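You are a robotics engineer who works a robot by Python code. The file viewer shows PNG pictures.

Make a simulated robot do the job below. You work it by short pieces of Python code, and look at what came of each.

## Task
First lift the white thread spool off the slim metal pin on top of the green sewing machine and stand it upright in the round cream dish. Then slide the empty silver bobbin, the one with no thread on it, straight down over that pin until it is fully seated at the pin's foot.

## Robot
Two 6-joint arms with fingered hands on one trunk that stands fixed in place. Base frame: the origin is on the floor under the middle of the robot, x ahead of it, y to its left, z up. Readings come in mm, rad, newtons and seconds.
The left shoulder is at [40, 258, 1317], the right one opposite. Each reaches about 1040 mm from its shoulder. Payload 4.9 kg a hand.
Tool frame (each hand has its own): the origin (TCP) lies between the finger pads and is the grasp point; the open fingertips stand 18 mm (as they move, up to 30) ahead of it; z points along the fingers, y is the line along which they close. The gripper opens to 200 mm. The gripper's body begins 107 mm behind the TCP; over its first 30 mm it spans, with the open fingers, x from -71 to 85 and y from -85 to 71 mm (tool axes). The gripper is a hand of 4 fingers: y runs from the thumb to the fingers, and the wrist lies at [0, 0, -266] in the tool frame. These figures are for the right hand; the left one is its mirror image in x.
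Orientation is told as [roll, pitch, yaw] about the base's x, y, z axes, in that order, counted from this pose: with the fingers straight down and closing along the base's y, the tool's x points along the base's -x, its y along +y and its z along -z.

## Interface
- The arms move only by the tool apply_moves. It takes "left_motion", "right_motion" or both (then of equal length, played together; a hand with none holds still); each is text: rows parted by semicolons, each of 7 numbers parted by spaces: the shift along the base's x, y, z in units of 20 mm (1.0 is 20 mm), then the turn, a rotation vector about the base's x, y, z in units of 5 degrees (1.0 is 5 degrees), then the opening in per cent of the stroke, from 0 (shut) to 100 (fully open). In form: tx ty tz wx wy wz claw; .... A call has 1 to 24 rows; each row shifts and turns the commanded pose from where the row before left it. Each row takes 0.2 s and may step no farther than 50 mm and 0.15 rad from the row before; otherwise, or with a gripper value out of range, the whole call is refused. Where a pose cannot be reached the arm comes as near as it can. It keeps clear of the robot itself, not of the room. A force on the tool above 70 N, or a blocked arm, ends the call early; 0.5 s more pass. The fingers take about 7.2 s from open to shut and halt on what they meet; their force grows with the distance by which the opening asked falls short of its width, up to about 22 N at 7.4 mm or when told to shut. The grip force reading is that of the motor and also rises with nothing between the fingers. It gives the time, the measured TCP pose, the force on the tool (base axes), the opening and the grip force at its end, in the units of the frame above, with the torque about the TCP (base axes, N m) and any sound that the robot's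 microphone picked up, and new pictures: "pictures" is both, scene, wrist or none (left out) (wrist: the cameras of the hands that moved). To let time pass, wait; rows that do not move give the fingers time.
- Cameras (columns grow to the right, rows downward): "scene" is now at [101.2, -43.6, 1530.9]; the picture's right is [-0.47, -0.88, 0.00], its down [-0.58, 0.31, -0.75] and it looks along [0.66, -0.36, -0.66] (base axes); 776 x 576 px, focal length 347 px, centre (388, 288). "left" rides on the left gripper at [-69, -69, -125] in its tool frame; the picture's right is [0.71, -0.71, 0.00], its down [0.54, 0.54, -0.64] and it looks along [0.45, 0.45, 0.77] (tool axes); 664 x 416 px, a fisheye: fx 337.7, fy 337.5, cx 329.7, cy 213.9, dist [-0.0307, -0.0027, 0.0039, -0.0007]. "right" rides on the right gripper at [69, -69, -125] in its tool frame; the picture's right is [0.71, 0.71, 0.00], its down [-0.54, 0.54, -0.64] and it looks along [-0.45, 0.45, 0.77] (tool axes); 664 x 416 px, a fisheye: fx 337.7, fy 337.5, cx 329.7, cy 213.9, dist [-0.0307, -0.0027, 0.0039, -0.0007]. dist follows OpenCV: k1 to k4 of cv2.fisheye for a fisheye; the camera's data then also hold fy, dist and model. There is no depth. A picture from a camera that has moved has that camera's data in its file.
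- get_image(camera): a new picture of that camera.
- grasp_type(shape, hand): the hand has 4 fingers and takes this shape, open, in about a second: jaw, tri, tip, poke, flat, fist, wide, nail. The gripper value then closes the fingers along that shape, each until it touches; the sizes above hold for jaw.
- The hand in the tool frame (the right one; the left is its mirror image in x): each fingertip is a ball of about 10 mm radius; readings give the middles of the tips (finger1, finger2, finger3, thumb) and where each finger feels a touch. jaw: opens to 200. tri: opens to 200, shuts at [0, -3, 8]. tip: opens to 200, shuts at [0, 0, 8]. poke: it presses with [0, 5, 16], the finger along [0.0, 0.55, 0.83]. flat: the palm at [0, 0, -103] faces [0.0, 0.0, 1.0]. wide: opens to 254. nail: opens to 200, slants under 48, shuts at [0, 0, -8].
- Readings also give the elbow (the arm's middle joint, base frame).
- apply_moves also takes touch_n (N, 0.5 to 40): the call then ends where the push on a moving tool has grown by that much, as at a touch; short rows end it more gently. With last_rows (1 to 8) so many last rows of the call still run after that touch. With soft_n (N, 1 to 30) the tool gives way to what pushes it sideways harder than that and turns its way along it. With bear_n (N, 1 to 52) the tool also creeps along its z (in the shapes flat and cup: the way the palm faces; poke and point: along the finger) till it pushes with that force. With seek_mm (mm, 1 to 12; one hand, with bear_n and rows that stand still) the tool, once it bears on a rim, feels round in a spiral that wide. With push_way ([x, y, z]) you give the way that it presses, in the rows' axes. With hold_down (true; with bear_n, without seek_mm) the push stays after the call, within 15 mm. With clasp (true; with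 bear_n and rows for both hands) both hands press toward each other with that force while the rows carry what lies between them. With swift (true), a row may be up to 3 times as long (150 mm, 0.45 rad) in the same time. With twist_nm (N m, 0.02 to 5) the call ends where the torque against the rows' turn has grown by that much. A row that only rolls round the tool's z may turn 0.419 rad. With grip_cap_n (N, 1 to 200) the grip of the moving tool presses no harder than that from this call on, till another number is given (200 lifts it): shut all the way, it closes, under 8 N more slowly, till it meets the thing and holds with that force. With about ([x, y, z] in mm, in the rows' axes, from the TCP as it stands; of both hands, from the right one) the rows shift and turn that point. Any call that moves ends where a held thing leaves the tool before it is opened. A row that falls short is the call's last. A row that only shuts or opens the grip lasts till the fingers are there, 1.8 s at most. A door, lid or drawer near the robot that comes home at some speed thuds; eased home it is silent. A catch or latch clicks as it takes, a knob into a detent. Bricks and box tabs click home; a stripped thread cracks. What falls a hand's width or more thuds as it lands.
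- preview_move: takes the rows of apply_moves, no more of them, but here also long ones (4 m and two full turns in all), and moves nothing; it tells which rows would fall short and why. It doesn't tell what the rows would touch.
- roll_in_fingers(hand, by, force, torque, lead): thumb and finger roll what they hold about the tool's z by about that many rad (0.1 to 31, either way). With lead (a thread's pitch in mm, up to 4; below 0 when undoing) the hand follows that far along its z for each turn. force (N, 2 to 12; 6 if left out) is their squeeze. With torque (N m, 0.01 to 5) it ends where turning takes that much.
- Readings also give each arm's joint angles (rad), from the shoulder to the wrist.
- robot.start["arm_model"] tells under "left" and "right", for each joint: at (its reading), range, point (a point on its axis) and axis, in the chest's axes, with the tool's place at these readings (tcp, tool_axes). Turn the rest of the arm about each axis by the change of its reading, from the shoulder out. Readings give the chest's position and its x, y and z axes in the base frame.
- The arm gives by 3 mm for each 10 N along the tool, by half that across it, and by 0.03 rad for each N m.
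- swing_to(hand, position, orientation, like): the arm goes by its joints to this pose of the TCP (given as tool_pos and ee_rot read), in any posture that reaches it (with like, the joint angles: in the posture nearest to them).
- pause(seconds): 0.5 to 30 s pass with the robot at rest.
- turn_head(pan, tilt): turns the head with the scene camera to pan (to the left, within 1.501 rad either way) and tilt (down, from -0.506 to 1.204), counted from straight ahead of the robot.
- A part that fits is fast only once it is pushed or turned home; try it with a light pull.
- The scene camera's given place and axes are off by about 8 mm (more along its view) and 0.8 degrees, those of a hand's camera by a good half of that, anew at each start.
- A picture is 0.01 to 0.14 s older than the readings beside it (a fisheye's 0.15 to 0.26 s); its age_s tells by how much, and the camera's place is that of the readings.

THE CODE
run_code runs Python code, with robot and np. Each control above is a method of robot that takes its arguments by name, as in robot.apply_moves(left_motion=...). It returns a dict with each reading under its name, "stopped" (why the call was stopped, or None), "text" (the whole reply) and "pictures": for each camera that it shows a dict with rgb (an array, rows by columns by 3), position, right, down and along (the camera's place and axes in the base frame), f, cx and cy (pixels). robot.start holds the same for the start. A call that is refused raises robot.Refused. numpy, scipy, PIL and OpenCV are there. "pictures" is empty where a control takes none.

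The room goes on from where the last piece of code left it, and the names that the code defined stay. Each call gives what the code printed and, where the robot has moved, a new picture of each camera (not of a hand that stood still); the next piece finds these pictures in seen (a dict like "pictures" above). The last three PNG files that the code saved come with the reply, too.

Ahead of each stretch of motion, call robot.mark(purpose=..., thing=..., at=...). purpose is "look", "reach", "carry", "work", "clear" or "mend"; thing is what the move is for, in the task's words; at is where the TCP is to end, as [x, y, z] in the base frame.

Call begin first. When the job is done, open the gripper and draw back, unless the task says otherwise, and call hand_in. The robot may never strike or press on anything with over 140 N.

Request:
begin()

```text
The code runs in /workdir/runs/start0.
clock: 0.0
left_tool_pos: [328.1, 364.1, 1351.6]
left_ee_rot: [0.0, -0.001, -0.001]
left_contact_force: [-0.3, -0.1, -0.7]
left_torque: [0.05, 0.0, 0.02]
left_width: 199.9
left_grasp_force: 0.0
left_shape: jaw
left_fingertips: [[-109.6, 0.1, 7.4], [-0.4, 110.5, 7.5], [110.3, 0.4, 7.8], [0.0, -110.1, 7.5]]
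left_joint angles: [0.422, 2.545, 0.0, 2.136, -1.115, 1.829, -1.841]
left_elbow: [-57.5, 469.2, 1614.4]
right_tool_pos: [447.7, -510.1, 1351.0]
right_ee_rot: [0.0, -0.001, -0.41]
right_contact_force: [0.5, -1.0, -0.4]
right_torque: [-0.03, 0.01, -0.05]
right_width: 200.0
right_grasp_force: 0.1
right_shape: jaw
right_fingertips: [[108.5, 0.5, 8.1], [0.1, 108.8, 8.0], [-109.8, -0.5, 7.4], [-0.6, -109.9, 8.4]]
right_joint angles: [0.084, 2.379, 0.0, 1.672, -1.382, 1.927, 1.426]
right_elbow: [51.5, -515.9, 1585.9]
chest position: [1.6, 0.3, 1316.0]
chest axes: [[1.0, 0.0, 0.0], [0.0, 1.0, 0.0], [0.0, 0.0, 1.0]]
head pan, tilt: [-0.492, 0.716]
at 0 s; pictures: scene, right, left
```

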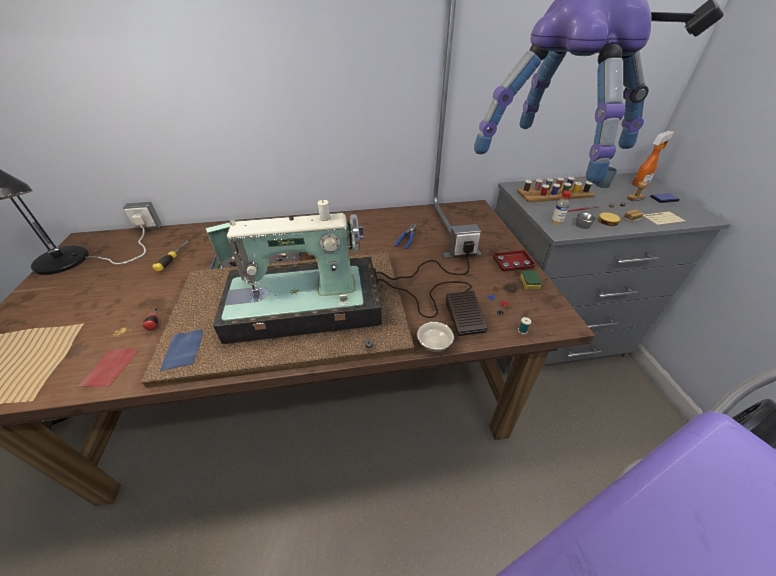

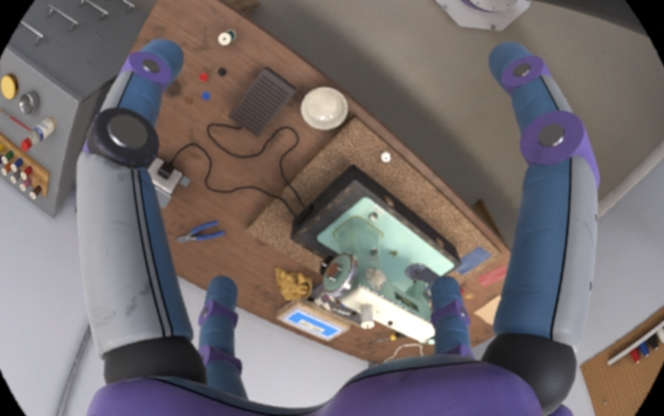

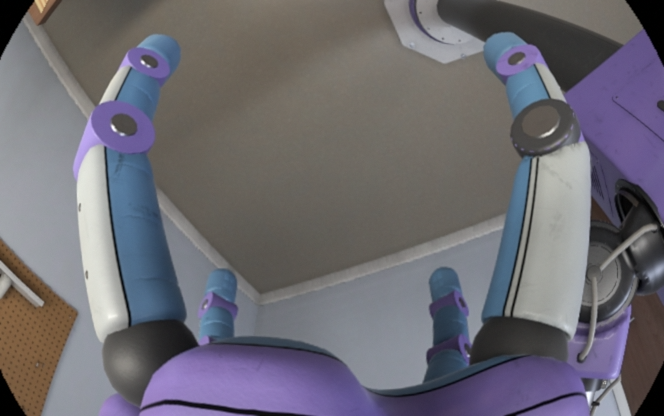

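```python
import numpy as np, cv2, json
from PIL import Image
S=robot.start
print(S.keys())
for k,v in S.items():
    if k not in('pictures','text'): print(k, v)
for c,p in S['pictures'].items():
    print(c,{k:(v if k!='rgb' else v.shape) for k,v in p.items()})
def crop(p,x0,y0,x1,y1,s,name):
    im=p['rgb'] if isinstance(p,dict) else p
    c=Image.fromarray(np.asarray(im).astype(np.uint8)).crop((x0,y0,x1,y1)).resize(((x1-x0)*s,(y1-y0)*s),Image.BICUBIC)
    c.save(name)
P=S['pictures']
crop(P['scene'],190,180,420,380,5,'a.png')
crop(P['scene'],400,200,600,370,6,'b.png')
crop(P['right'],170,10,500,370,3,'c.png')
```

```text
dict_keys(['stopped', 'text', 'clock', 'left_tool_pos', 'left_ee_rot', 'left_contact_force', 'left_torque', 'left_width', 'left_grasp_force', 'left_shape', 'left_fingertips', 'left_joint angles', 'left_elbow', 'right_tool_pos', 'right_ee_rot', 'right_contact_force', 'right_torque', 'right_width', 'right_grasp_force', 'right_shape', 'right_fingertips', 'right_joint angles', 'right_elbow', 'chest position', 'chest axes', 'head pan, tilt', 'pictures', 'arm_model'])
stopped None
clock 0.0
left_tool_pos [328.1, 364.1, 1351.6]
left_ee_rot [0.0, -0.001, -0.001]
left_contact_force [-0.3, -0.1, -0.7]
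left_torque [0.05, 0.0, 0.02]
left_width 199.9
left_grasp_force 0.0
left_shape jaw
left_fingertips [[-109.6, 0.1, 7.4], [-0.4, 110.5, 7.5], [110.3, 0.4, 7.8], [0.0, -110.1, 7.5]]
left_joint angles [0.422, 2.545, 0.0, 2.136, -1.115, 1.829, -1.841]
left_elbow [-57.5, 469.2, 1614.4]
right_tool_pos [447.7, -510.1, 1351.0]
right_ee_rot [0.0, -0.001, -0.41]
right_contact_force [0.5, -1.0, -0.4]
right_torque [-0.03, 0.01, -0.05]
right_width 200.0
right_grasp_force 0.1
right_shape jaw
right_fingertips [[108.5, 0.5, 8.1], [0.1, 108.8, 8.0], [-109.8, -0.5, 7.4], [-0.6, -109.9, 8.4]]
right_joint angles [0.084, 2.379, 0.0, 1.672, -1.382, 1.927, 1.426]
right_elbow [51.5, -515.9, 1585.9]
chest position [1.6, 0.3, 1316.0]
chest axes [[1.0, 0.0, 0.0], [0.0, 1.0, 0.0], [0.0, 0.0, 1.0]]
head pan, tilt [-0.492, 0.716]
arm_model {'left': {'at': [0.42254, 2.54504, 0.0, 2.13663, -1.11527, 1.82963, -1.84045], 'range': [[-1.15192, 2.96706], [-0.40143, 2.56563], [0.0, 0.0], [0.03491, 2.51327], [-2.86234, 2.86234], [-2.86234, 2.86234], [-3.00197, 3.00197]], 'point': [[40.0, 181.6, 0.0], [40.0, 258.1, 0.0], [2.0, 321.0, 84.5], [-56.7, 467.7, 295.0], [71.1, 444.9, 315.6], [328.6, 363.4, 299.9], [328.6, 363.4, 244.9]], 'axis': [[0.0, -1.0, 0.0], [0.912, 0.0, 0.4101], [0.0, 0.0, 0.0], [0.2304, 0.8273, -0.5123], [-0.9518, 0.3012, 0.0583], [-0.2308, 0.8346, 0.5002], [0.0, 0.0, 1.0]], 'slides': [False, False, False, False, False, False, False], 'tcp': [328.6, 363.4, 34.2], 'tool_axes': [[-1.0, -0.0001, 0.0], [-0.0001, 1.0, 0.0], [0.0, 0.0, -1.0]]}, 'right': {'at': [0.08412, 2.37958, 0.0, 1.67185, -1.38213, 1.92632, 1.42628], 'range': [[-1.15192, 2.96706], [-0.40143, 2.56563], [0.0, 0.0], [0.03491, 2.51327], [-2.86234, 2.86234], [-2.86234, 2.86234], [-3.00197, 3.00197]], 'point': [[40.0, -181.7, 0.0], [40.0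, -258.1, 0.0], [33.2, -335.4, 80.7], [50.0, -515.7, 271.8], [178.3, -529.4, 296.9], [448.1, -510.5, 299.9], [448.1, -510.5, 244.9]], 'axis': [[0.0, -1.0, 0.0], [-0.9965, 0.0, -0.0841], [0.0, 0.0, 0.0], [-0.058, 0.7235, 0.6879], [0.9975, 0.0697, 0.0109], [0.4555, 0.7365, -0.5002], [0.0, 0.0, -1.0]], 'slides': [False, False, False, False, False, False, False], 'tcp': [448.1, -510.5, 34.2], 'tool_axes': [[-0.9174, 0.398, 0.0], [0.398, 0.9174, 0.0], [0.0, 0.0, -1.0]]}}
scene {'position': array([ 101.2,  -43.6, 1530.9]), 'right': array([-0.473 , -0.8811,  0.    ]), 'down': array([-0.5784,  0.3105, -0.7544]), 'along': array([ 0.6647, -0.3568, -0.6565]), 'f': 346.9, 'cx': 388.0, 'cy': 288.0, 'age_s': 0.042, 'rgb': (576, 776, 3)}
right {'position': array([ 356.3, -547.5, 1475. ]), 'right': array([-3.673e-01,  9.301e-01,  7.000e-04]), 'down': array([0.7121, 0.2808, 0.6435]), 'along': array([ 0.5983,  0.2369, -0.7654]), 'f': 337.7, 'cx': 329.7, 'cy': 213.9, 'fy': 337.5, 'dist': array([-0.0307, -0.0027,  0.0039, -0.0007]), 'model': 'fisheye', 'age_s': 0.195, 'rgb': (416, 664, 3)}
left {'position': array([ 398.7,  294. , 1475.9]), 'right': array([-0.7074, -0.7069, -0.0012]), 'down': array([-0.5423,  0.5415,  0.6424]), 'along': array([-0.4534,  0.455 , -0.7664]), 'f': 337.7, 'cx': 329.7, 'cy': 213.9, 'fy': 337.5, 'dist': array([-0.0307, -0.0027,  0.0039, -0.0007]), 'model': 'fisheye', 'age_s': 0.2, 'rgb': (416, 664, 3)}
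at 0 s; pictures: a.png, b.png, c.png
```

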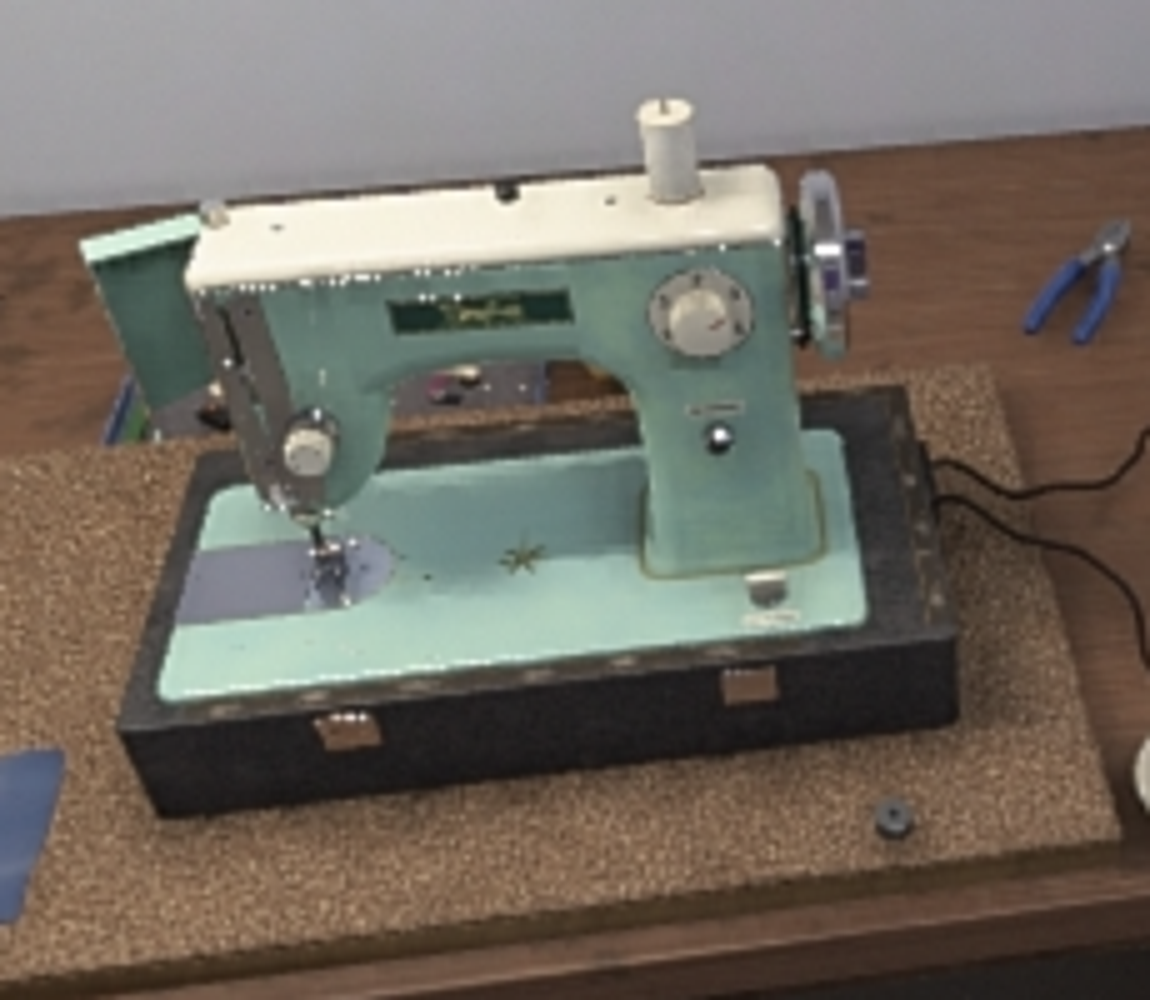

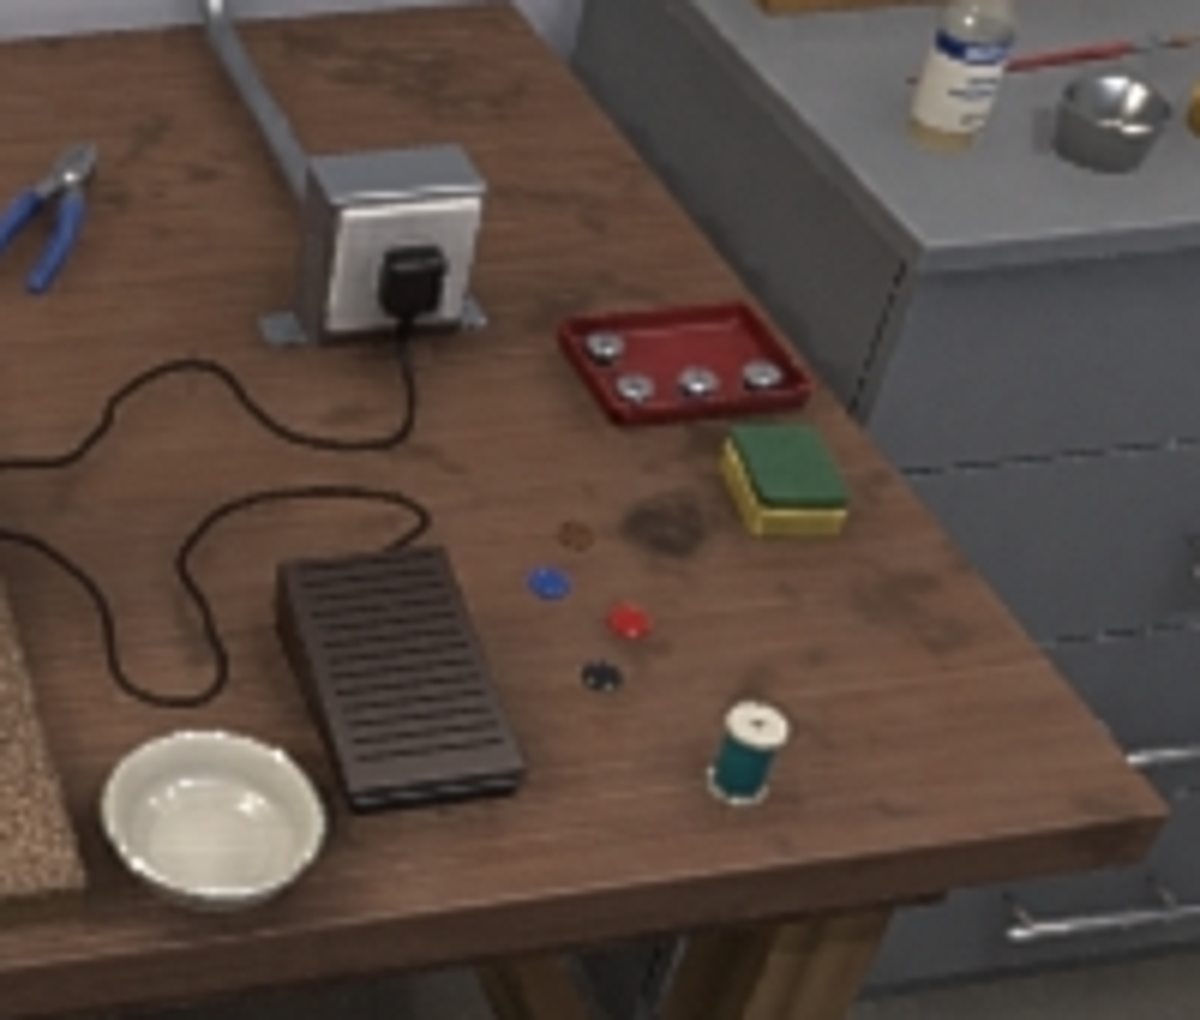

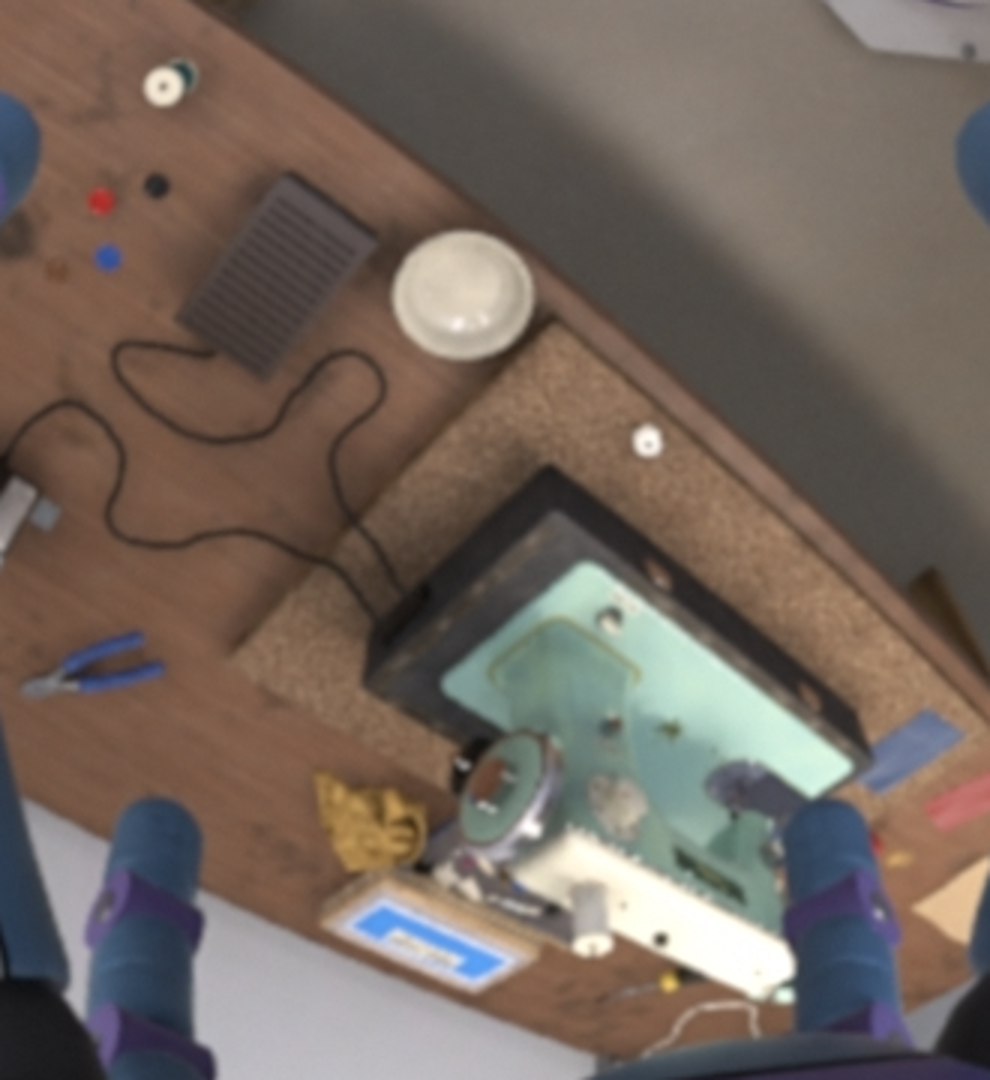

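```python
def ray(p,u,v):
    if p.get('model')=='fisheye':
        K=np.array([[p['f'],0,p['cx']],[0,p['fy'],p['cy']],[0,0,1.]])
        xd=np.array([(u-p['cx'])/p['f'],(v-p['cy'])/p['fy']]); td=np.linalg.norm(xd)
        k=p['dist']; t=td
        for _ in range(20):
            t=td/(1+k[0]*t**2+k[1]*t**4+k[2]*t**6+k[3]*t**8)
        d=np.array([*(xd/max(td,1e-9)*np.sin(t)),np.cos(t)])
    else:
        d=np.array([(u-p['cx'])/p['f'],(v-p['cy'])/p['f'],1.]); d/=np.linalg.norm(d)
    w=d[0]*np.array(p['right'])+d[1]*np.array(p['down'])+d[2]*np.array(p['along'])
    return np.array(p['position'],float), w/np.linalg.norm(w)
def proj(p,X):
    d=np.array(X,float)-p['position']
    x,y,z=d@p['right'],d@p['down'],d@p['along']
    if p.get('model')=='fisheye':
        r=np.hypot(x,y); t=np.arctan2(r,z); k=p['dist']
        td=t*(1+k[0]*t**2+k[1]*t**4+k[2]*t**6+k[3]*t**8)
        return np.array([p['cx']+p['f']*td*x/r,p['cy']+p['fy']*td*y/r]).T
    return np.array([p['cx']+p['f']*x/z,p['cy']+p['f']*y/z]).T
def tri(rays):
    A=np.zeros((3,3));b=np.zeros(3)
    for o,d in rays:
        M=np.eye(3)-np.outer(d,d);A+=M;b+=M@o
    X=np.linalg.solve(A,b)
    return X.round(1),[round(float(np.linalg.norm(np.cross(X-o,d))),1) for o,d in rays]
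def onz(p,u,v,z):
    o,d=ray(p,u,v); return (o+d*(z-o[2])/d[2]).round(1)
sc=P['scene'];rc=P['right']
def A(x,y): return (190+x/5-.5,180+y/5-.5)
def B(x,y): return (400+x/6-.5,200+y/6-.5)
def C(x,y): return (170+x/3-.5,10+y/3-.5)
pairs={'spooltop':(A(665,111),C(594,944)),'bobbin':(A(894,814),C(648,442)),'dish':(B(214,814),C(463,294)),'teal':(B(757,724),C(163,87)),
'red':(B(629,621),C(102,201)),'blue':(B(549,583),C(108,258)),'black':(B(602,677),C(156,186)),'matcorner':(B(83,886),C(556,324)),'star':(A(521,558),C(671,729)),'blk':(A(507,190),C(661,939)),'hole':(A(611,201),C(623,905))}
for k,(a,b) in pairs.items(): print(k,tri([ray(sc,*a),ray(rc,*b)]))
ims=[robot.get_image(camera='scene') for i in range(8)]
print(ims[0].keys())
av=np.mean([i['pictures']['scene']['rgb'].astype(float) for i in ims],0)
crop(av,485,240,545,280,18,'a.png')
crop(av,350,325,390,360,22,'b.png')
crop(av,300,190,350,235,20,'c.png')
```

```text
spooltop (array([ 858.6, -269.8, 1133.8]), [1.5, 1.5])
bobbin (array([ 669. , -285.1,  804.5]), [3.5, 3.5])
dish (array([ 608.6, -460.9,  800.4]), [4.8, 4.8])
teal (array([ 521.3, -703.8,  821.2]), [6.6, 6.6])
red (array([ 627.9, -734.5,  784.6]), [5.4, 5.4])
blue (array([ 672.5, -720.3,  781.9]), [5.4, 5.4])
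black (array([ 606.9, -698.2,  779.5]), [5.9, 5.9])
matcorner (array([ 607.7, -389. ,  792.3]), [5.9, 5.9])
star (array([ 888.3, -157.3,  871. ]), [2.0, 2.0])
blk (array([ 894.4, -194.1, 1093.7]), [0.7, 0.7])
hole (array([ 868.7, -238.7, 1088.6]), [0.5, 0.5])
dict_keys(['stopped', 'text', 'taken', 'pictures'])
at 0 s; pictures: a.png, b.png, c.png
```

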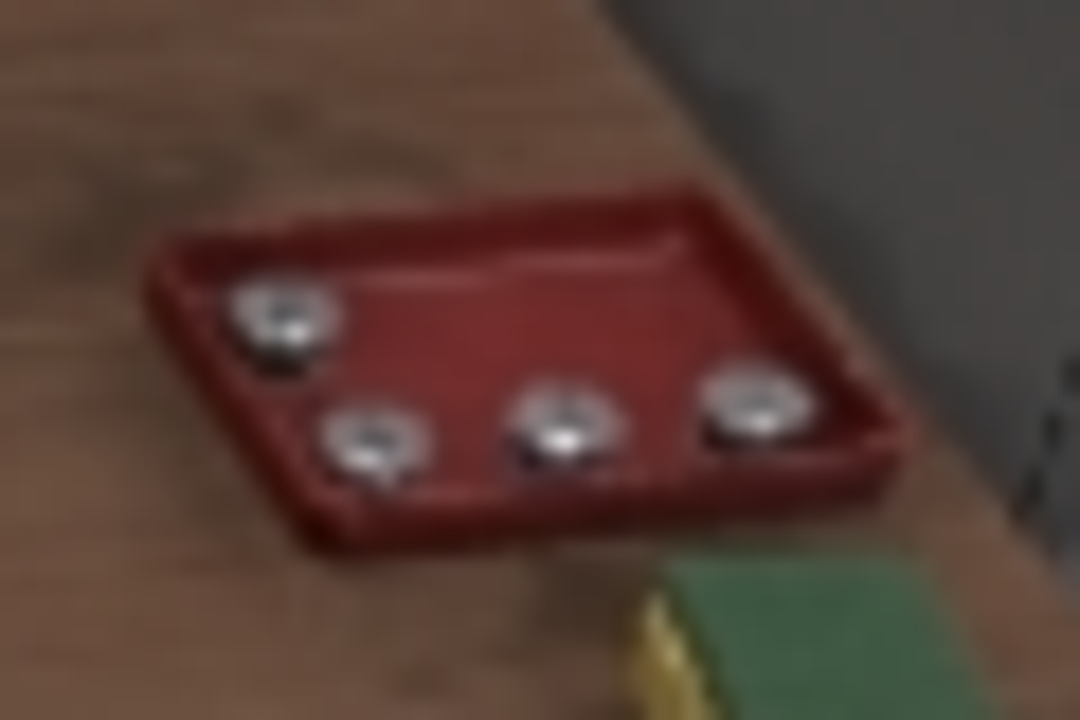

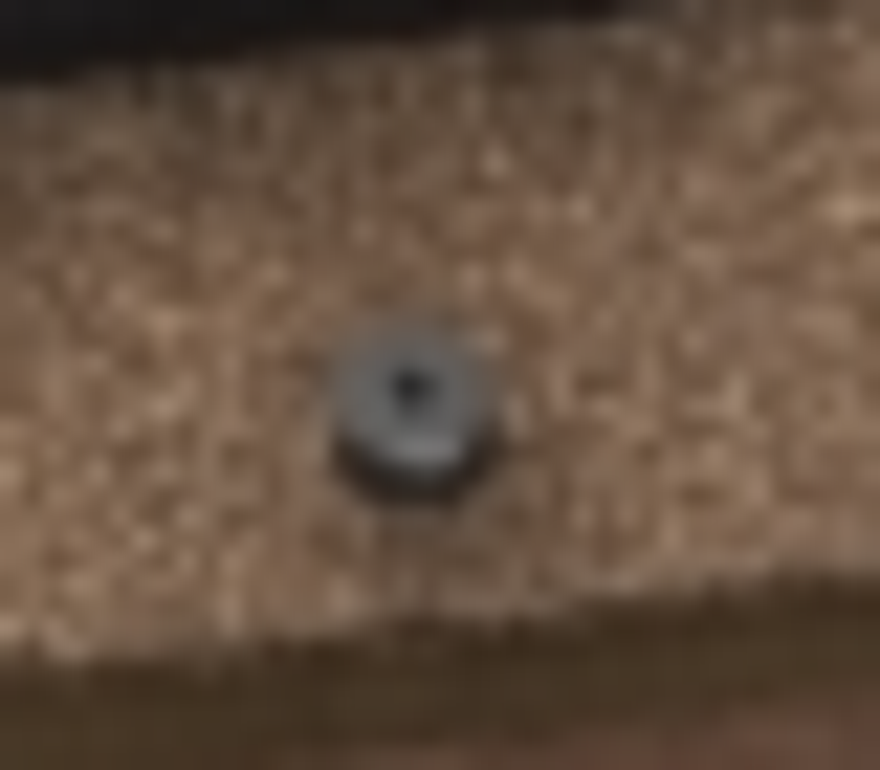

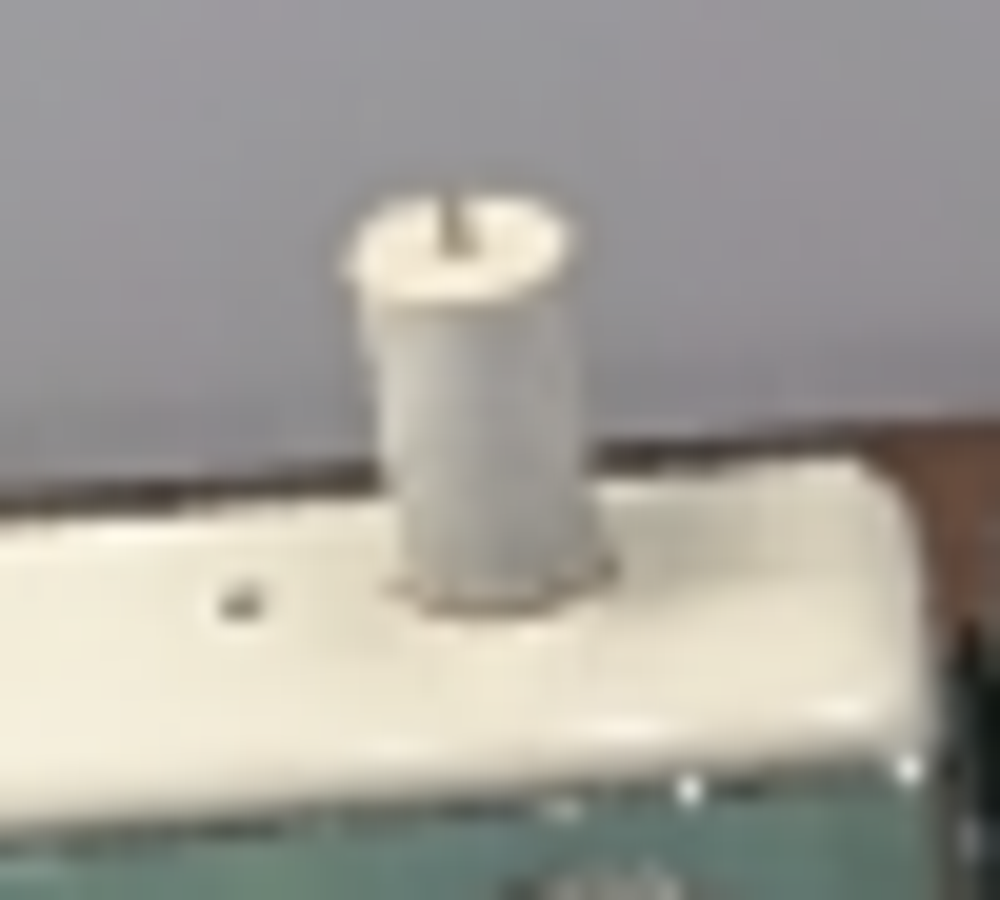

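```python
from scipy.spatial.transform import Rotation as Rot
for n,(u,v,z) in {'matFL':(143,381,794),'matFR':(414,347.5,794),'tabFR':(593,335,780),'tabFL':(0,413,780),'baseFL_bot':(*A(160,818),794),'baseFR_bot':(*A(955,722),794),'baseFR_top':(*A(955,632),865),'baseFL_top':(*A(120,730),865),'pillarFL':(*A(650,572),871),'pillarFR':(*A(810,560),871)}.items():
    print(n,onz(sc,u,v,z))
print(tri([ray(sc,*A(955,632)),ray(rc,*C(556,512))]),tri([ray(sc,*A(955,722)),ray(rc,*C(548,464))]))
print('knob',tri([ray(sc,*A(718,438)),ray(rc,*C(610,724))]),'dial',tri([ray(sc,*A(697,320)),ray(rc,*C(622,800))]),'bedknob',tri([ray(sc,*A(767,587)),ray(rc,*C(609,619))]))
R0=np.diag([-1.,1,-1])
def Rof(rpy): return Rot.from_euler('xyz',rpy).as_matrix()@R0
def rpyof(R): return Rot.from_matrix(R@R0.T).as_euler('xyz')
print(Rof(S['right_ee_rot']))
cur_p=np.array(S['right_tool_pos']);cur_R=Rof(S['right_ee_rot'])
def row(dp,dR,g): 
    return ' '.join('%.4f'%x for x in [*(np.array(dp)/20),*(np.degrees(Rot.from_matrix(dR).as_rotvec())/5),g])
for yaw in (-0.41,0):
  for t in (0,12,16,20,30):
    R=Rof([0,-np.radians(t),yaw])
    r=robot.preview_move(right_motion=row(np.array([859,-270,1200])-cur_p,R@cur_R.T,30)+';'+row([0,0,-100],np.eye(3),30))
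    print(yaw,t,R[:,2].round(2),r['text'])
```

```text
matFL [825.2 255.6 794. ]
matFR [ 598.2 -390.1  794. ]
tabFR [ 404.9 -870.4  780. ]
tabFL [898.2 555.4 780. ]
baseFL_bot [860.4  66.  794. ]
baseFR_bot [ 718.2 -350.2  794. ]
baseFR_top [ 718.9 -351.7  865. ]
baseFL_top [859.2  64.7 865. ]
pillarFL [ 838.9 -218.6  871. ]
pillarFR [ 805.3 -302.9  871. ]
(array([ 714.6, -347.4,  873.8]), [3.0, 3.0]) (array([ 718.7, -347.4,  799.5]), [4.2, 4.2])
knob (array([ 819. , -262.4,  964.7]), [0.1, 0.1]) dial (array([ 819.3, -260.3, 1038.5]), [1.6, 1.6]) bedknob (array([ 788.8, -269.3,  879.7]), [1.5, 1.5])
[[-9.17120364e-01  3.98609328e-01  9.17120670e-04]
 [ 3.98609129e-01  9.17120823e-01 -3.98609262e-04]
 [-9.99999833e-04  2.71050543e-20 -9.99999500e-01]]
-0.41 0 [ 0.  0. -1.] right hand would fall short: row 1, 2 (row 1: joint 2 at its end (1 is at the shoulder); short by 425.0 mm and 0.0 rad; no clear posture reaches the last pose from here; it does with the tool turned by [0.192, -0.489, 0.0] rad about the base axes)
right fingertips at the last pose, as now bent (base frame): [[759.0, -227.0, 1092.0], [903.0, -170.0, 1092.0], [959.0, -314.0, 1092.0], [816.0, -371.0, 1092.0]]
-0.41 12 [ 0.19 -0.08 -0.98] right hand would fall short: row 1, 2 (row 1: joint 2 at its end (1 is at the shoulder); short by 422.0 mm and 0.175 rad; another posture of the arm reaches the last pose)
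right fingertips at the last pose, as now bent (base frame): [[763.0, -229.0, 1070.0], [904.0, -171.0, 1092.0], [959.0, -314.0, 1115.0], [817.0, -372.0, 1092.0]]
-0.41 16 [ 0.25 -0.11 -0.96] right hand would fall short: row 1, 2 (row 1: joint 2 at its end (1 is at the shoulder); short by 420.0 mm and 0.244 rad; another posture of the arm reaches the last pose)
right fingertips at the last pose, as now bent (base frame): [[765.0, -230.0, 1062.0], [905.0, -171.0, 1092.0], [958.0, -313.0, 1122.0], [818.0, -372.0, 1092.0]]
-0.41 20 [ 0.31 -0.14 -0.94] right hand would fall short: row 1, 2 (row 1: joint 2 at its end (1 is at the shoulder); short by 419.0 mm and 0.297 rad; another posture of the arm reaches the last pose)
right fingertips at the last pose, as now bent (base frame): [[768.0, -231.0, 1055.0], [905.0, -171.0, 1092.0], [956.0, -312.0, 1130.0], [818.0, -372.0, 1093.0]]
-0.41 30 [ 0.46 -0.2  -0.87] right hand would fall short: row 1, 2 (row 1: joint 2 at its end (1 is at the shoulder); short by 413.0 mm and 0.436 rad; another posture of the arm reaches the last pose)
right fingertips at the last pose, as now bent (base frame): [[776.0, -234.0, 1039.0], [906.0, -172.0, 1093.0], [950.0, -310.0, 1147.0], [819.0, -373.0, 1093.0]]
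0 0 [ 0.  0. -1.] right hand would fall short: row 1, 2 (row 1: joint 2 at its end (1 is at the shoulder); short by 425.0 mm and 0.349 rad; no clear posture reaches the last pose from here; it does with the tool turned by [0.0, -0.524, 0.0] rad about the base axes)
right fingertips at the last pose, as now bent (base frame): [[750.0, -270.0, 1092.0], [859.0, -161.0, 1092.0], [968.0, -270.0, 1092.0], [859.0, -380.0, 1092.0]]
0 12 [ 0.21  0.   -0.98] right hand would fall short: row 1, 2 (row 1: joint 2 at its end (1 is at the shoulder); short by 419.0 mm and 0.384 rad; another posture of the arm reaches the last pose)
right fingertips at the last pose, as now bent (base frame): [[754.0, -270.0, 1070.0], [861.0, -161.0, 1092.0], [968.0, -270.0, 1115.0], [861.0, -380.0, 1092.0]]
0 16 [ 0.28  0.   -0.96] right hand would fall short: row 1, 2 (row 1: joint 2 at its end (1 is at the shoulder); short by 416.0 mm and 0.419 rad; another posture of the arm reaches the last pose)
right fingertips at the last pose, as now bent (base frame): [[757.0, -270.0, 1062.0], [862.0, -161.0, 1092.0], [966.0, -270.0, 1122.0], [862.0, -380.0, 1092.0]]
0 20 [ 0.34  0.   -0.94] right hand would fall short: row 1, 2 (row 1: joint 2 at its end (1 is at the shoulder); short by 413.0 mm and 0.454 rad; another posture of the arm reaches the last pose)
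right fingertips at the last pose, as now bent (base frame): [[760.0, -270.0, 1055.0], [862.0, -161.0, 1092.0], [965.0, -270.0, 1130.0], [862.0, -380.0, 1093.0]]
0 30 [ 0.5   0.   -0.87] right hand would fall short: row 1, 2 (row 1: joint 2 at its end (1 is at the shoulder); short by 405.0 mm and 0.524 rad; another posture of the arm reaches the last pose)
right fingertips at the last pose, as now bent (base frame): [[769.0, -270.0, 1039.0], [863.0, -161.0, 1093.0], [958.0, -270.0, 1147.0], [863.0, -380.0, 1093.0]]
at 0 s; pictures: scene
```

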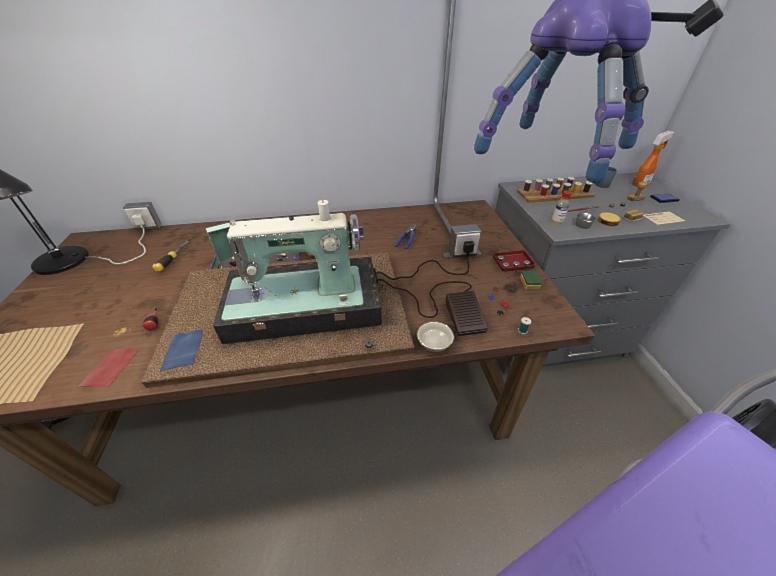

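```python
from scipy.optimize import least_squares
AM=S['arm_model']; CH=np.array([0,0,1317.])
def fk(q,side='right',pts=False):
    m=AM[side]; R=np.eye(3); t=np.zeros(3); Ps=[]
    for i in range(7):
        a=np.array(m['axis'][i],float); p=np.array(m['point'][i],float)
        Ps.append(R@p+t+CH)
        if np.linalg.norm(a)<.5: continue
        Ri=Rot.from_rotvec(a/np.linalg.norm(a)*(q[i]-m['at'][i])).as_matrix()
        t=R@(p-Ri@p)+t; R=R@Ri
    p=R@np.array(m['tcp'])+t+CH; Rt=R@np.array(m['tool_axes']).T
    return (p,Rt,Ps) if pts else (p,Rt)
idx=[0,1,3,4,5,6]
def ik(p,R,q0,side='right'):
    rg=np.array(AM[side]['range'])[idx]
    def f(x):
        q=np.zeros(7);q[idx]=x; pp,RR=fk(q,side)
        return np.r_[pp-p,200*Rot.from_matrix(RR@R.T).as_rotvec()]
    r=least_squares(f,np.clip(np.array(q0)[idx],rg[:,0]+1e-4,rg[:,1]-1e-4),bounds=(rg[:,0],rg[:,1]),max_nfev=60)
    q=np.zeros(7);q[idx]=r.x
    return q,np.linalg.norm(r.fun)
rng=np.random.default_rng(0)
def allik(p,R,side='right',n=25):
    rg=np.array(AM[side]['range']); out=[]
    for i in range(n):
        q,e=ik(np.array(p,float),R,rng.uniform(rg[:,0],rg[:,1]),side)
        if e<.5 and not any(np.abs(q-o).max()<.05 for o in out): out.append(q)
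    return out
np.set_printoptions(precision=3,suppress=True,linewidth=160)
print(fk(S['right_joint angles']))
for t in (20,35):
  R=Rof([0,-np.radians(t),-0.33])
  for n,p in {'pinup':[859,-270,1190],'pin':[859,-270,1100],'dish':[609,-461,815],'bob':[669,-285,810]}.items():
    for q in allik(p,R): print(t,n,q,fk(q,pts=True)[2][3].round())
```

```text
(array([ 447.955, -510.344, 1350.962]), array([[-0.917,  0.398, -0.001],
       [ 0.398,  0.917,  0.001],
       [ 0.001,  0.001, -1.   ]]))
20 pinup [ 1.359 -0.025  0.     0.732  2.242  2.195  1.107] [ 412. -249. 1271.]
20 pinup [ 1.359 -0.025  0.     0.732  0.648 -2.195 -0.488] [ 412. -249. 1271.]
20 pin [ 1.195 -0.026  0.     0.814  0.571 -2.069 -0.554] [ 399. -248. 1211.]
20 pin [ 1.195 -0.026  0.     0.814  2.314  2.068  1.189] [ 399. -248. 1211.]
20 dish [ 0.174  0.481  0.     1.649  0.926 -1.795 -0.653] [ 130. -431.  997.]
20 bob [ 0.333 -0.006  0.     1.534  0.475 -1.862 -0.664] [ 193. -256.  975.]
20 bob [ 0.333 -0.006  0.     1.533  2.434  1.861  1.295] [ 193. -256.  975.]
35 pinup [ 1.106 -0.066  0.     1.155  2.196  2.07   1.151] [ 388. -233. 1180.]
35 pinup [ 1.106 -0.066  0.     1.155  0.454 -2.07  -0.59 ] [ 388. -233. 1179.]
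35 pin [ 0.956 -0.068  0.     1.187  2.28   1.902  1.26 ] [ 363. -233. 1129.]
35 pin [ 0.956 -0.068  0.     1.187  0.362 -1.903 -0.659] [ 363. -233. 1129.]
35 dish [-0.012  0.503  0.     1.79   0.654 -1.418 -0.702] [  69. -438.  990.]
35 bob [ 0.162 -0.062  0.     1.675  0.177 -1.492 -0.81 ] [ 132. -235.  955.]
35 bob [ 0.162 -0.061  0.     1.675  2.453  1.491  1.466] [ 132. -235.  955.]
at 0 s; pictures: none, as the robot has not moved
```

```python
q0=np.array(S['right_joint angles'])
YAW=-0.33
R=Rof([0,-np.radians(25),YAW])
for p in ([770,-250,1270],[700,-330,1300]):
  for qs in ([1.2,0,0,1,2.2,2.1,1.1],[1.2,0,0,1,.5,-2.1,-.5]):
    q,e=ik(np.array(p,float),R,qs); print(p,q,e)
    for s in np.linspace(0,1,9):
        pp,RR,Ps=fk(q0+(q-q0)*s,pts=True); print('   ',pp.round(),RR[:,2].round(2),Ps[3].round())
for yaw in (-0.33,-.6,-.9):
  for t in (10,25):
    for qs in ([.2,.4,0,1.6,2.6,1.8,1.3],[.2,.4,0,1.6,.9,-1.8,-.6]):
        print(yaw,t,ik(np.array([609,-461,815.]),Rof([0,-np.radians(t),yaw]),qs))
```

```text
[770, -250, 1270] [ 1.193 -0.09   0.     1.3    1.61   2.862  0.524] 4.9241009859253575
    [ 448. -510. 1351.] [-0.  0. -1.] [  50. -516. 1589.]
    [ 426. -417. 1395.] [ 0.02  0.67 -0.74] [  33. -586. 1499.]
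    [ 379. -393. 1507.] [-0.14  0.98 -0.13] [  46. -624. 1395.]
    [ 314. -474. 1596.] [-0.47  0.76  0.44] [  90. -629. 1294.]
    [ 285. -621. 1589.] [-0.78  0.14  0.61] [ 158. -598. 1213.]
    [ 347. -738. 1478.] [-0.79 -0.53  0.31] [ 239. -535. 1162.]
    [ 505. -728. 1335.] [-0.44 -0.87 -0.24] [ 316. -446. 1147.]
    [ 684. -550. 1249.] [ 0.08 -0.7  -0.71] [ 373. -339. 1166.]
    [ 773. -250. 1269.] [ 0.41 -0.14 -0.9 ] [ 398. -225. 1210.]
[770, -250, 1270] [ 1.193 -0.09   0.     1.3    1.062 -2.862 -0.024] 4.9679614656131905
    [ 448. -510. 1351.] [-0.  0. -1.] [  50. -516. 1589.]
    [ 572. -504. 1394.] [ 0.57  0.34 -0.75] [  33. -586. 1499.]
    [ 655. -540. 1514.] [ 0.9   0.43 -0.1 ] [  46. -624. 1395.]
    [ 678. -658. 1597.] [0.89 0.07 0.44] [  90. -629. 1294.]
    [ 694. -780. 1546.] [ 0.76 -0.46  0.46] [ 158. -598. 1213.]
    [ 744. -786. 1396.] [ 0.7  -0.71  0.  ] [ 239. -535. 1162.]
    [ 798. -643. 1264.] [ 0.67 -0.55 -0.51] [ 316. -446. 1147.]
    [ 805. -432. 1224.] [ 0.53 -0.25 -0.81] [ 373. -339. 1166.]
    [ 773. -250. 1269.] [ 0.41 -0.14 -0.9 ] [ 398. -225. 1210.]
[700, -330, 1300] [1.023 0.053 0.    1.678 1.669 2.862 0.434] 54.06097651617222
    [ 448. -510. 1351.] [-0.  0. -1.] [  50. -516. 1589.]
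    [ 417. -401. 1381.] [-0.04  0.66 -0.75] [  35. -582. 1504.]
    [ 364. -359. 1486.] [-0.23  0.96 -0.17] [  45. -622. 1407.]
    [ 298. -425. 1584.] [-0.54  0.74  0.4 ] [  80. -631. 1309.]
    [ 266. -566. 1598.] [-0.78  0.13  0.61] [ 136. -608. 1224.]
    [ 315. -696. 1511.] [-0.75 -0.55  0.37] [ 205. -556. 1162.]
    [ 455. -718. 1378.] [-0.37 -0.92 -0.14] [ 276. -479. 1128.]
    [ 625. -586. 1284.] [ 0.18 -0.77 -0.61] [ 337. -384. 1126.]
    [ 728. -331. 1287.] [ 0.58 -0.2  -0.79] [ 375. -278. 1151.]
[700, -330, 1300] [ 1.023  0.053  0.     1.679  1.12  -2.862 -0.114] 54.09735102038751
    [ 448. -510. 1351.] [-0.  0. -1.] [  50. -516. 1589.]
    [ 566. -482. 1374.] [ 0.52  0.35 -0.78] [  35. -582. 1504.]
    [ 651. -483. 1483.] [ 0.85  0.49 -0.18] [  45. -622. 1407.]
    [ 680. -567. 1580.] [0.9  0.21 0.38] [  80. -631. 1309.]
    [ 691. -679. 1568.] [ 0.82 -0.3   0.5 ] [ 136. -608. 1224.]
    [ 719. -714. 1452.] [ 0.77 -0.62  0.14] [ 205. -556. 1161.]
    [ 750. -626. 1326.] [ 0.74 -0.57 -0.34] [ 276. -479. 1128.]
    [ 750. -471. 1267.] [ 0.66 -0.34 -0.67] [ 337. -384. 1126.]
    [ 728. -331. 1287.] [ 0.58 -0.2  -0.79] [ 375. -278. 1151.]
-0.33 10 (array([0.308, 0.451, 0.   , 1.506, 2.854, 2.031, 1.185]), np.float64(1.2003706980629218e-13))
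-0.33 10 (array([ 0.308,  0.451,  0.   ,  1.506,  1.07 , -2.032, -0.599]), np.float64(1.4151451787424952e-12))
-0.33 25 (array([0.131, 0.444, 0.   , 1.701, 2.862, 1.727, 1.428]), np.float64(10.155545891128286))
-0.33 25 (array([ 0.11 ,  0.493,  0.   ,  1.706,  0.843, -1.672, -0.674]), np.float64(3.2580659214622983e-13))
-0.6 10 (array([0.323, 0.42 , 0.   , 1.5  , 2.758, 2.071, 1.423]), np.float64(4.4170688451268696e-13))
-0.6 10 (array([ 0.323,  0.42 ,  0.   ,  1.5  ,  1.018, -2.072, -0.317]), np.float64(1.3158180765861512e-12))
-0.6 25 (array([0.151, 0.4  , 0.   , 1.691, 2.738, 1.784, 1.642]), np.float64(3.276459458616319e-13))
-0.6 25 (array([ 0.151,  0.4  ,  0.   ,  1.691,  0.706, -1.784, -0.39 ]), np.float64(2.7286939820962596e-13))
-0.9 10 (array([0.348, 0.386, 0.   , 1.477, 2.651, 2.127, 1.675]), np.float64(4.767518699114498e-13))
-0.9 10 (array([ 0.348,  0.386,  0.   ,  1.477,  0.974, -2.127, -0.001]), np.float64(1.1576275813285733e-11))
-0.9 25 (array([0.215, 0.308, 0.   , 1.637, 2.494, 1.915, 1.825]), np.float64(2.8610681900586766e-13))
-0.9 25 (array([ 0.215,  0.308,  0.   ,  1.637,  0.588, -1.915, -0.081]), np.float64(2.4632539848029124e-13))
at 0 s; pictures: none, as the robot has not moved
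```

```python
LOG=[]
def rd(r):
    print(r.get('stopped'),'t',r['clock'],'pos',r['right_tool_pos'],'rot',r['right_ee_rot'],'F',r['right_contact_force'],'w',r['right_width'],'g',r['right_grasp_force'],'\n tips',r['right_fingertips'],'q',r['right_joint angles'])
def snap(cam,n=6):
    ims=[robot.get_image(camera=cam)['pictures'][cam] for i in range(n)]
    p=dict(ims[-1]); p['rgb']=np.mean([i['rgb'].astype(float) for i in ims],0); return p
V={}
V['start']=dict(r=S,right=snap('right'),scene=snap('scene'))
robot.mark(purpose='reach',thing='white thread spool',at=[859,-270,1122])
r=robot.grasp_type(shape='tip',hand='right')
print(r['text'])
```

```text
clock: 0.9
left_tool_pos: [328.1, 364.1, 1351.6]
left_ee_rot: [0.0, -0.001, -0.001]
left_contact_force: [-0.1, 0.9, -0.4]
left_torque: [-0.01, -0.02, -0.01]
left_width: 199.9
left_grasp_force: 0.0
left_shape: jaw
left_fingertips: [[-109.6, 0.1, 7.4], [-0.4, 110.5, 7.5], [110.3, 0.4, 7.8], [0.0, -110.1, 7.5]]
left_joint angles: [0.422, 2.545, 0.0, 2.136, -1.115, 1.829, -1.841]
left_elbow: [-57.5, 469.2, 1614.4]
right_tool_pos: [447.7, -510.1, 1351.0]
right_ee_rot: [0.0, -0.001, -0.41]
right_contact_force: [0.9, -0.4, 1.1]
right_torque: [0.02, -0.03, -0.02]
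right_width: 200.0
right_grasp_force: 0.1
right_shape: tip
right_fingertips: [[139.8, -0.3, -8.0], [0.1, 108.8, 8.0], [-139.7, 0.4, -6.9], [-0.6, -109.9, 8.4]]
right_joint angles: [0.084, 2.379, 0.0, 1.672, -1.382, 1.927, 1.426]
right_elbow: [51.5, -515.9, 1585.9]
chest position: [1.6, 0.3, 1316.0]
chest axes: [[1.0, 0.0, 0.0], [0.0, 1.0, 0.0], [0.0, 0.0, 1.0]]
head pan, tilt: [-0.492, 0.716]
at 1 s; pictures: scene
```

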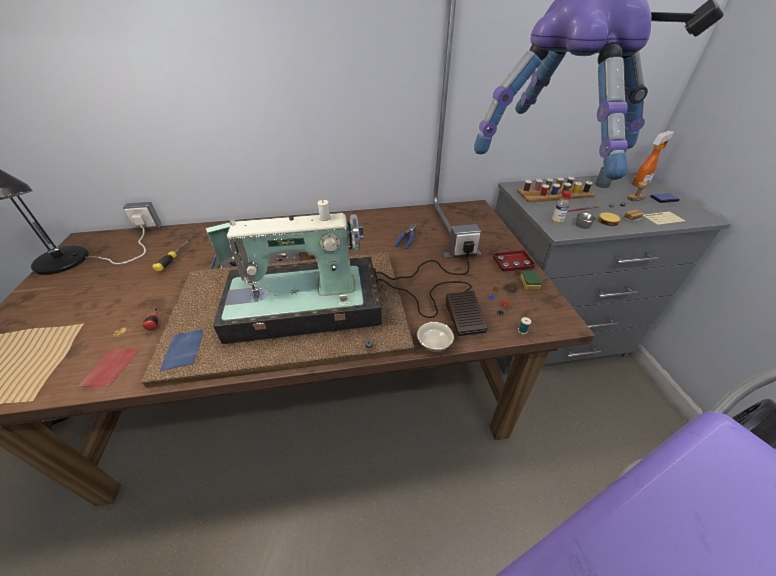

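```python
TH=np.radians(35); RPY=[0,-TH,YAW]; RW=Rof(RPY)
U=np.array([np.cos(YAW),np.sin(YAW),0]); Vv=np.array([-np.sin(YAW),np.cos(YAW),0]); Z=np.array([0,0,1.])
p1=np.array([790,-345,1225.])
q,e=ik(p1,RW,[1.2,0,0,1,.5,-2.1,-.5]); print(q,e)
robot.mark(purpose='reach',thing='white thread spool',at=[855,-268,1126])
try:
    r=robot.swing_to(hand='right',position=p1.tolist(),orientation=[float(x) for x in RPY],like=q.tolist()); rd(r)
except robot.Refused as ex: print('refused',ex)
```

```text
[ 1.02   0.083  0.     1.454  0.798 -2.407 -0.454] 1.7765812750077487e-13
refused it found no way there; nothing moved
at 1 s; pictures: scene
```

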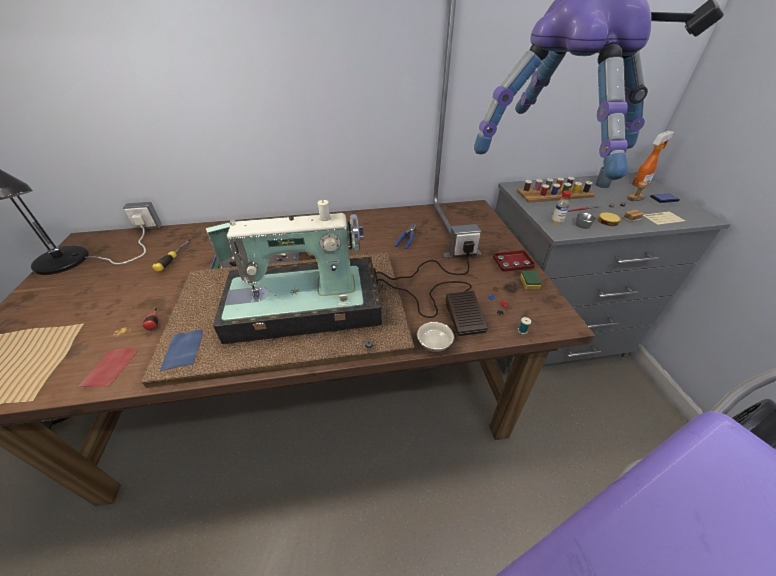

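```python
from scipy.optimize import minimize
import time
m=AM['right']; AX=np.array(m['axis'],float); PT=np.array(m['point'],float); AT=np.array(m['at'])
def fkb(Q):
    n=len(Q); R=np.tile(np.eye(3),(n,1,1)); t=np.zeros((n,3)); W=None
    for i in idx:
        a=AX[i]/np.linalg.norm(AX[i]); Ri=Rot.from_rotvec(np.outer(Q[:,i]-AT[i],a)).as_matrix()
        t=np.einsum('nij,nj->ni',R,PT[i]-Ri@PT[i])+t; R=R@Ri
    return R@np.array(m['tcp'])+t+CH, R@np.array(m['tool_axes']).T
def seg(qa,qb,n=15):
    Q=qa+np.outer(np.linspace(0,1,n),qb-qa); p,R=fkb(Q)
    L=np.linalg.norm(np.diff(p,axis=0),axis=1).sum()
    ang=Rot.from_matrix(R[1:]@R[:-1].transpose(0,2,1)).magnitude().sum()
    d=p[-1]-p[0]; s=np.clip((p-p[0])@d/(d@d),0,1); dev=np.linalg.norm(p-p[0]-np.outer(s,d),axis=1).max()
    sink=min(p[0,2],p[-1,2])-p[:,2].min()
    return L,ang,dev,sink,p,R
rg=np.array(m['range'])
t0=time.time()
best={}
for nm,qs in (('A',[1.2,0,0,1,2.2,2.1,1.1]),('B',[1.2,0,0,1,.5,-2.1,-.5])):
    q1,e=ik(p1,RW,qs); print(nm,q1,seg(q0,q1)[:4])
    def cost(x):
        qm=np.zeros(7);qm[idx]=x; c=0
        for a,b in((q0,qm),(qm,q1)):
            L,ang,dev,sink,p,R=seg(a,b); c+=L+100*ang+10*max(0,dev-150)+10*max(0,sink-25)+60*np.abs(a-b).max()+5*max(0,1215-p[:,2].min())
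        return c
    res=[]
    for k in range(4):
        x0=np.clip(((q0+q1)/2+rng.normal(0,.4,7)*(k>0))[idx],rg[idx,0]+.1,rg[idx,1]-.1)
        o=minimize(cost,x0,method='Powell',bounds=list(zip(rg[idx,0]+.08,rg[idx,1]-.08)),options=dict(maxfev=1200)); res.append((o.fun,o.x))
    res.sort(key=lambda a:a[0]); qm=np.zeros(7);qm[idx]=res[0][1]; best[nm]=(qm,q1)
    print([round(a[0]) for a in res],qm,time.time()-t0)
    for a,b in((q0,qm),(qm,q1)):
        L,ang,dev,sink,p,R=seg(a,b,7); print(L,ang,dev,sink); print(np.c_[p.round(),R[:,:,2].round(2)])
```

```text
A [1.02  0.083 0.    1.454 2.11  2.406 0.858] (np.float64(1541.9945489817046), np.float64(6.201554355984232), np.float64(326.75722143883115), np.float64(6.537509539934945))
[1657, 1659, 1668, 2734] [ 0.932 -0.307  0.     1.211 -0.222  2.433  0.906] 2.7918365001678467
329.32962214475026 4.245504810415521 73.63641711022683 5.855674141242389
[[ 448.   -510.   1351.     -0.      0.     -1.  ]
 [ 451.   -461.   1345.      0.08    0.63   -0.77]
 [ 453.   -423.   1382.     -0.      0.98   -0.2 ]
 [ 450.   -418.   1423.     -0.28    0.88    0.39]
 [ 461.   -428.   1437.     -0.58    0.38    0.72]
 [ 503.   -409.   1420.     -0.7    -0.29    0.65]
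 [ 564.   -313.   1403.     -0.48   -0.83    0.3 ]]
393.30629454766483 1.9744930918950396 107.97169600897043 10.21901534758399
[[ 564.   -313.   1403.     -0.48   -0.83    0.3 ]
 [ 602.   -382.   1351.     -0.33   -0.94    0.04]
 [ 646.   -423.   1299.     -0.16   -0.96   -0.23]
 [ 692.   -436.   1255.      0.04   -0.88   -0.47]
 [ 735.   -425.   1225.      0.24   -0.71   -0.66]
 [ 770.   -392.   1215.      0.41   -0.47   -0.78]
 [ 790.   -345.   1225.      0.54   -0.19   -0.82]]
B [ 1.02   0.083  0.     1.454  0.798 -2.407 -0.454] (np.float64(1152.5255904977673), np.float64(4.867175426445775), np.float64(382.2304066143609), np.float64(2.761052215196287))
[1453, 1507, 1509, 1890] [ 0.603  0.255  0.     1.519 -0.447 -0.165 -0.41 ] 5.871002435684204
476.3595568407835 2.9223851943595394 62.249318917527354 12.694716055745175
[[ 448.   -510.   1351.     -0.      0.     -1.  ]
 [ 529.   -502.   1322.      0.34    0.35   -0.87]
 [ 611.   -481.   1331.      0.62    0.61   -0.5 ]
 [ 683.   -471.   1362.      0.77    0.64   -0.02]
 [ 745.   -474.   1383.      0.82    0.44    0.37]
 [ 806.   -462.   1372.      0.84    0.13    0.53]
 [ 865.   -395.   1334.      0.9    -0.11    0.43]]
245.8132965098037 1.6614148782028082 79.5689838941888 10.214480007863585
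[[ 865.   -395.   1334.      0.9    -0.11    0.43]
 [ 886.   -426.   1311.      0.94   -0.27    0.21]
 [ 894.   -431.   1277.      0.94   -0.33   -0.06]
 [ 886.   -415.   1244.      0.9    -0.31   -0.32]
 [ 862.   -387.   1222.      0.8    -0.25   -0.54]
 [ 828.   -360.   1215.      0.67   -0.2    -0.71]
 [ 790.   -345.   1225.      0.54   -0.19   -0.82]]
at 1 s; pictures: none, as the robot has not moved
```

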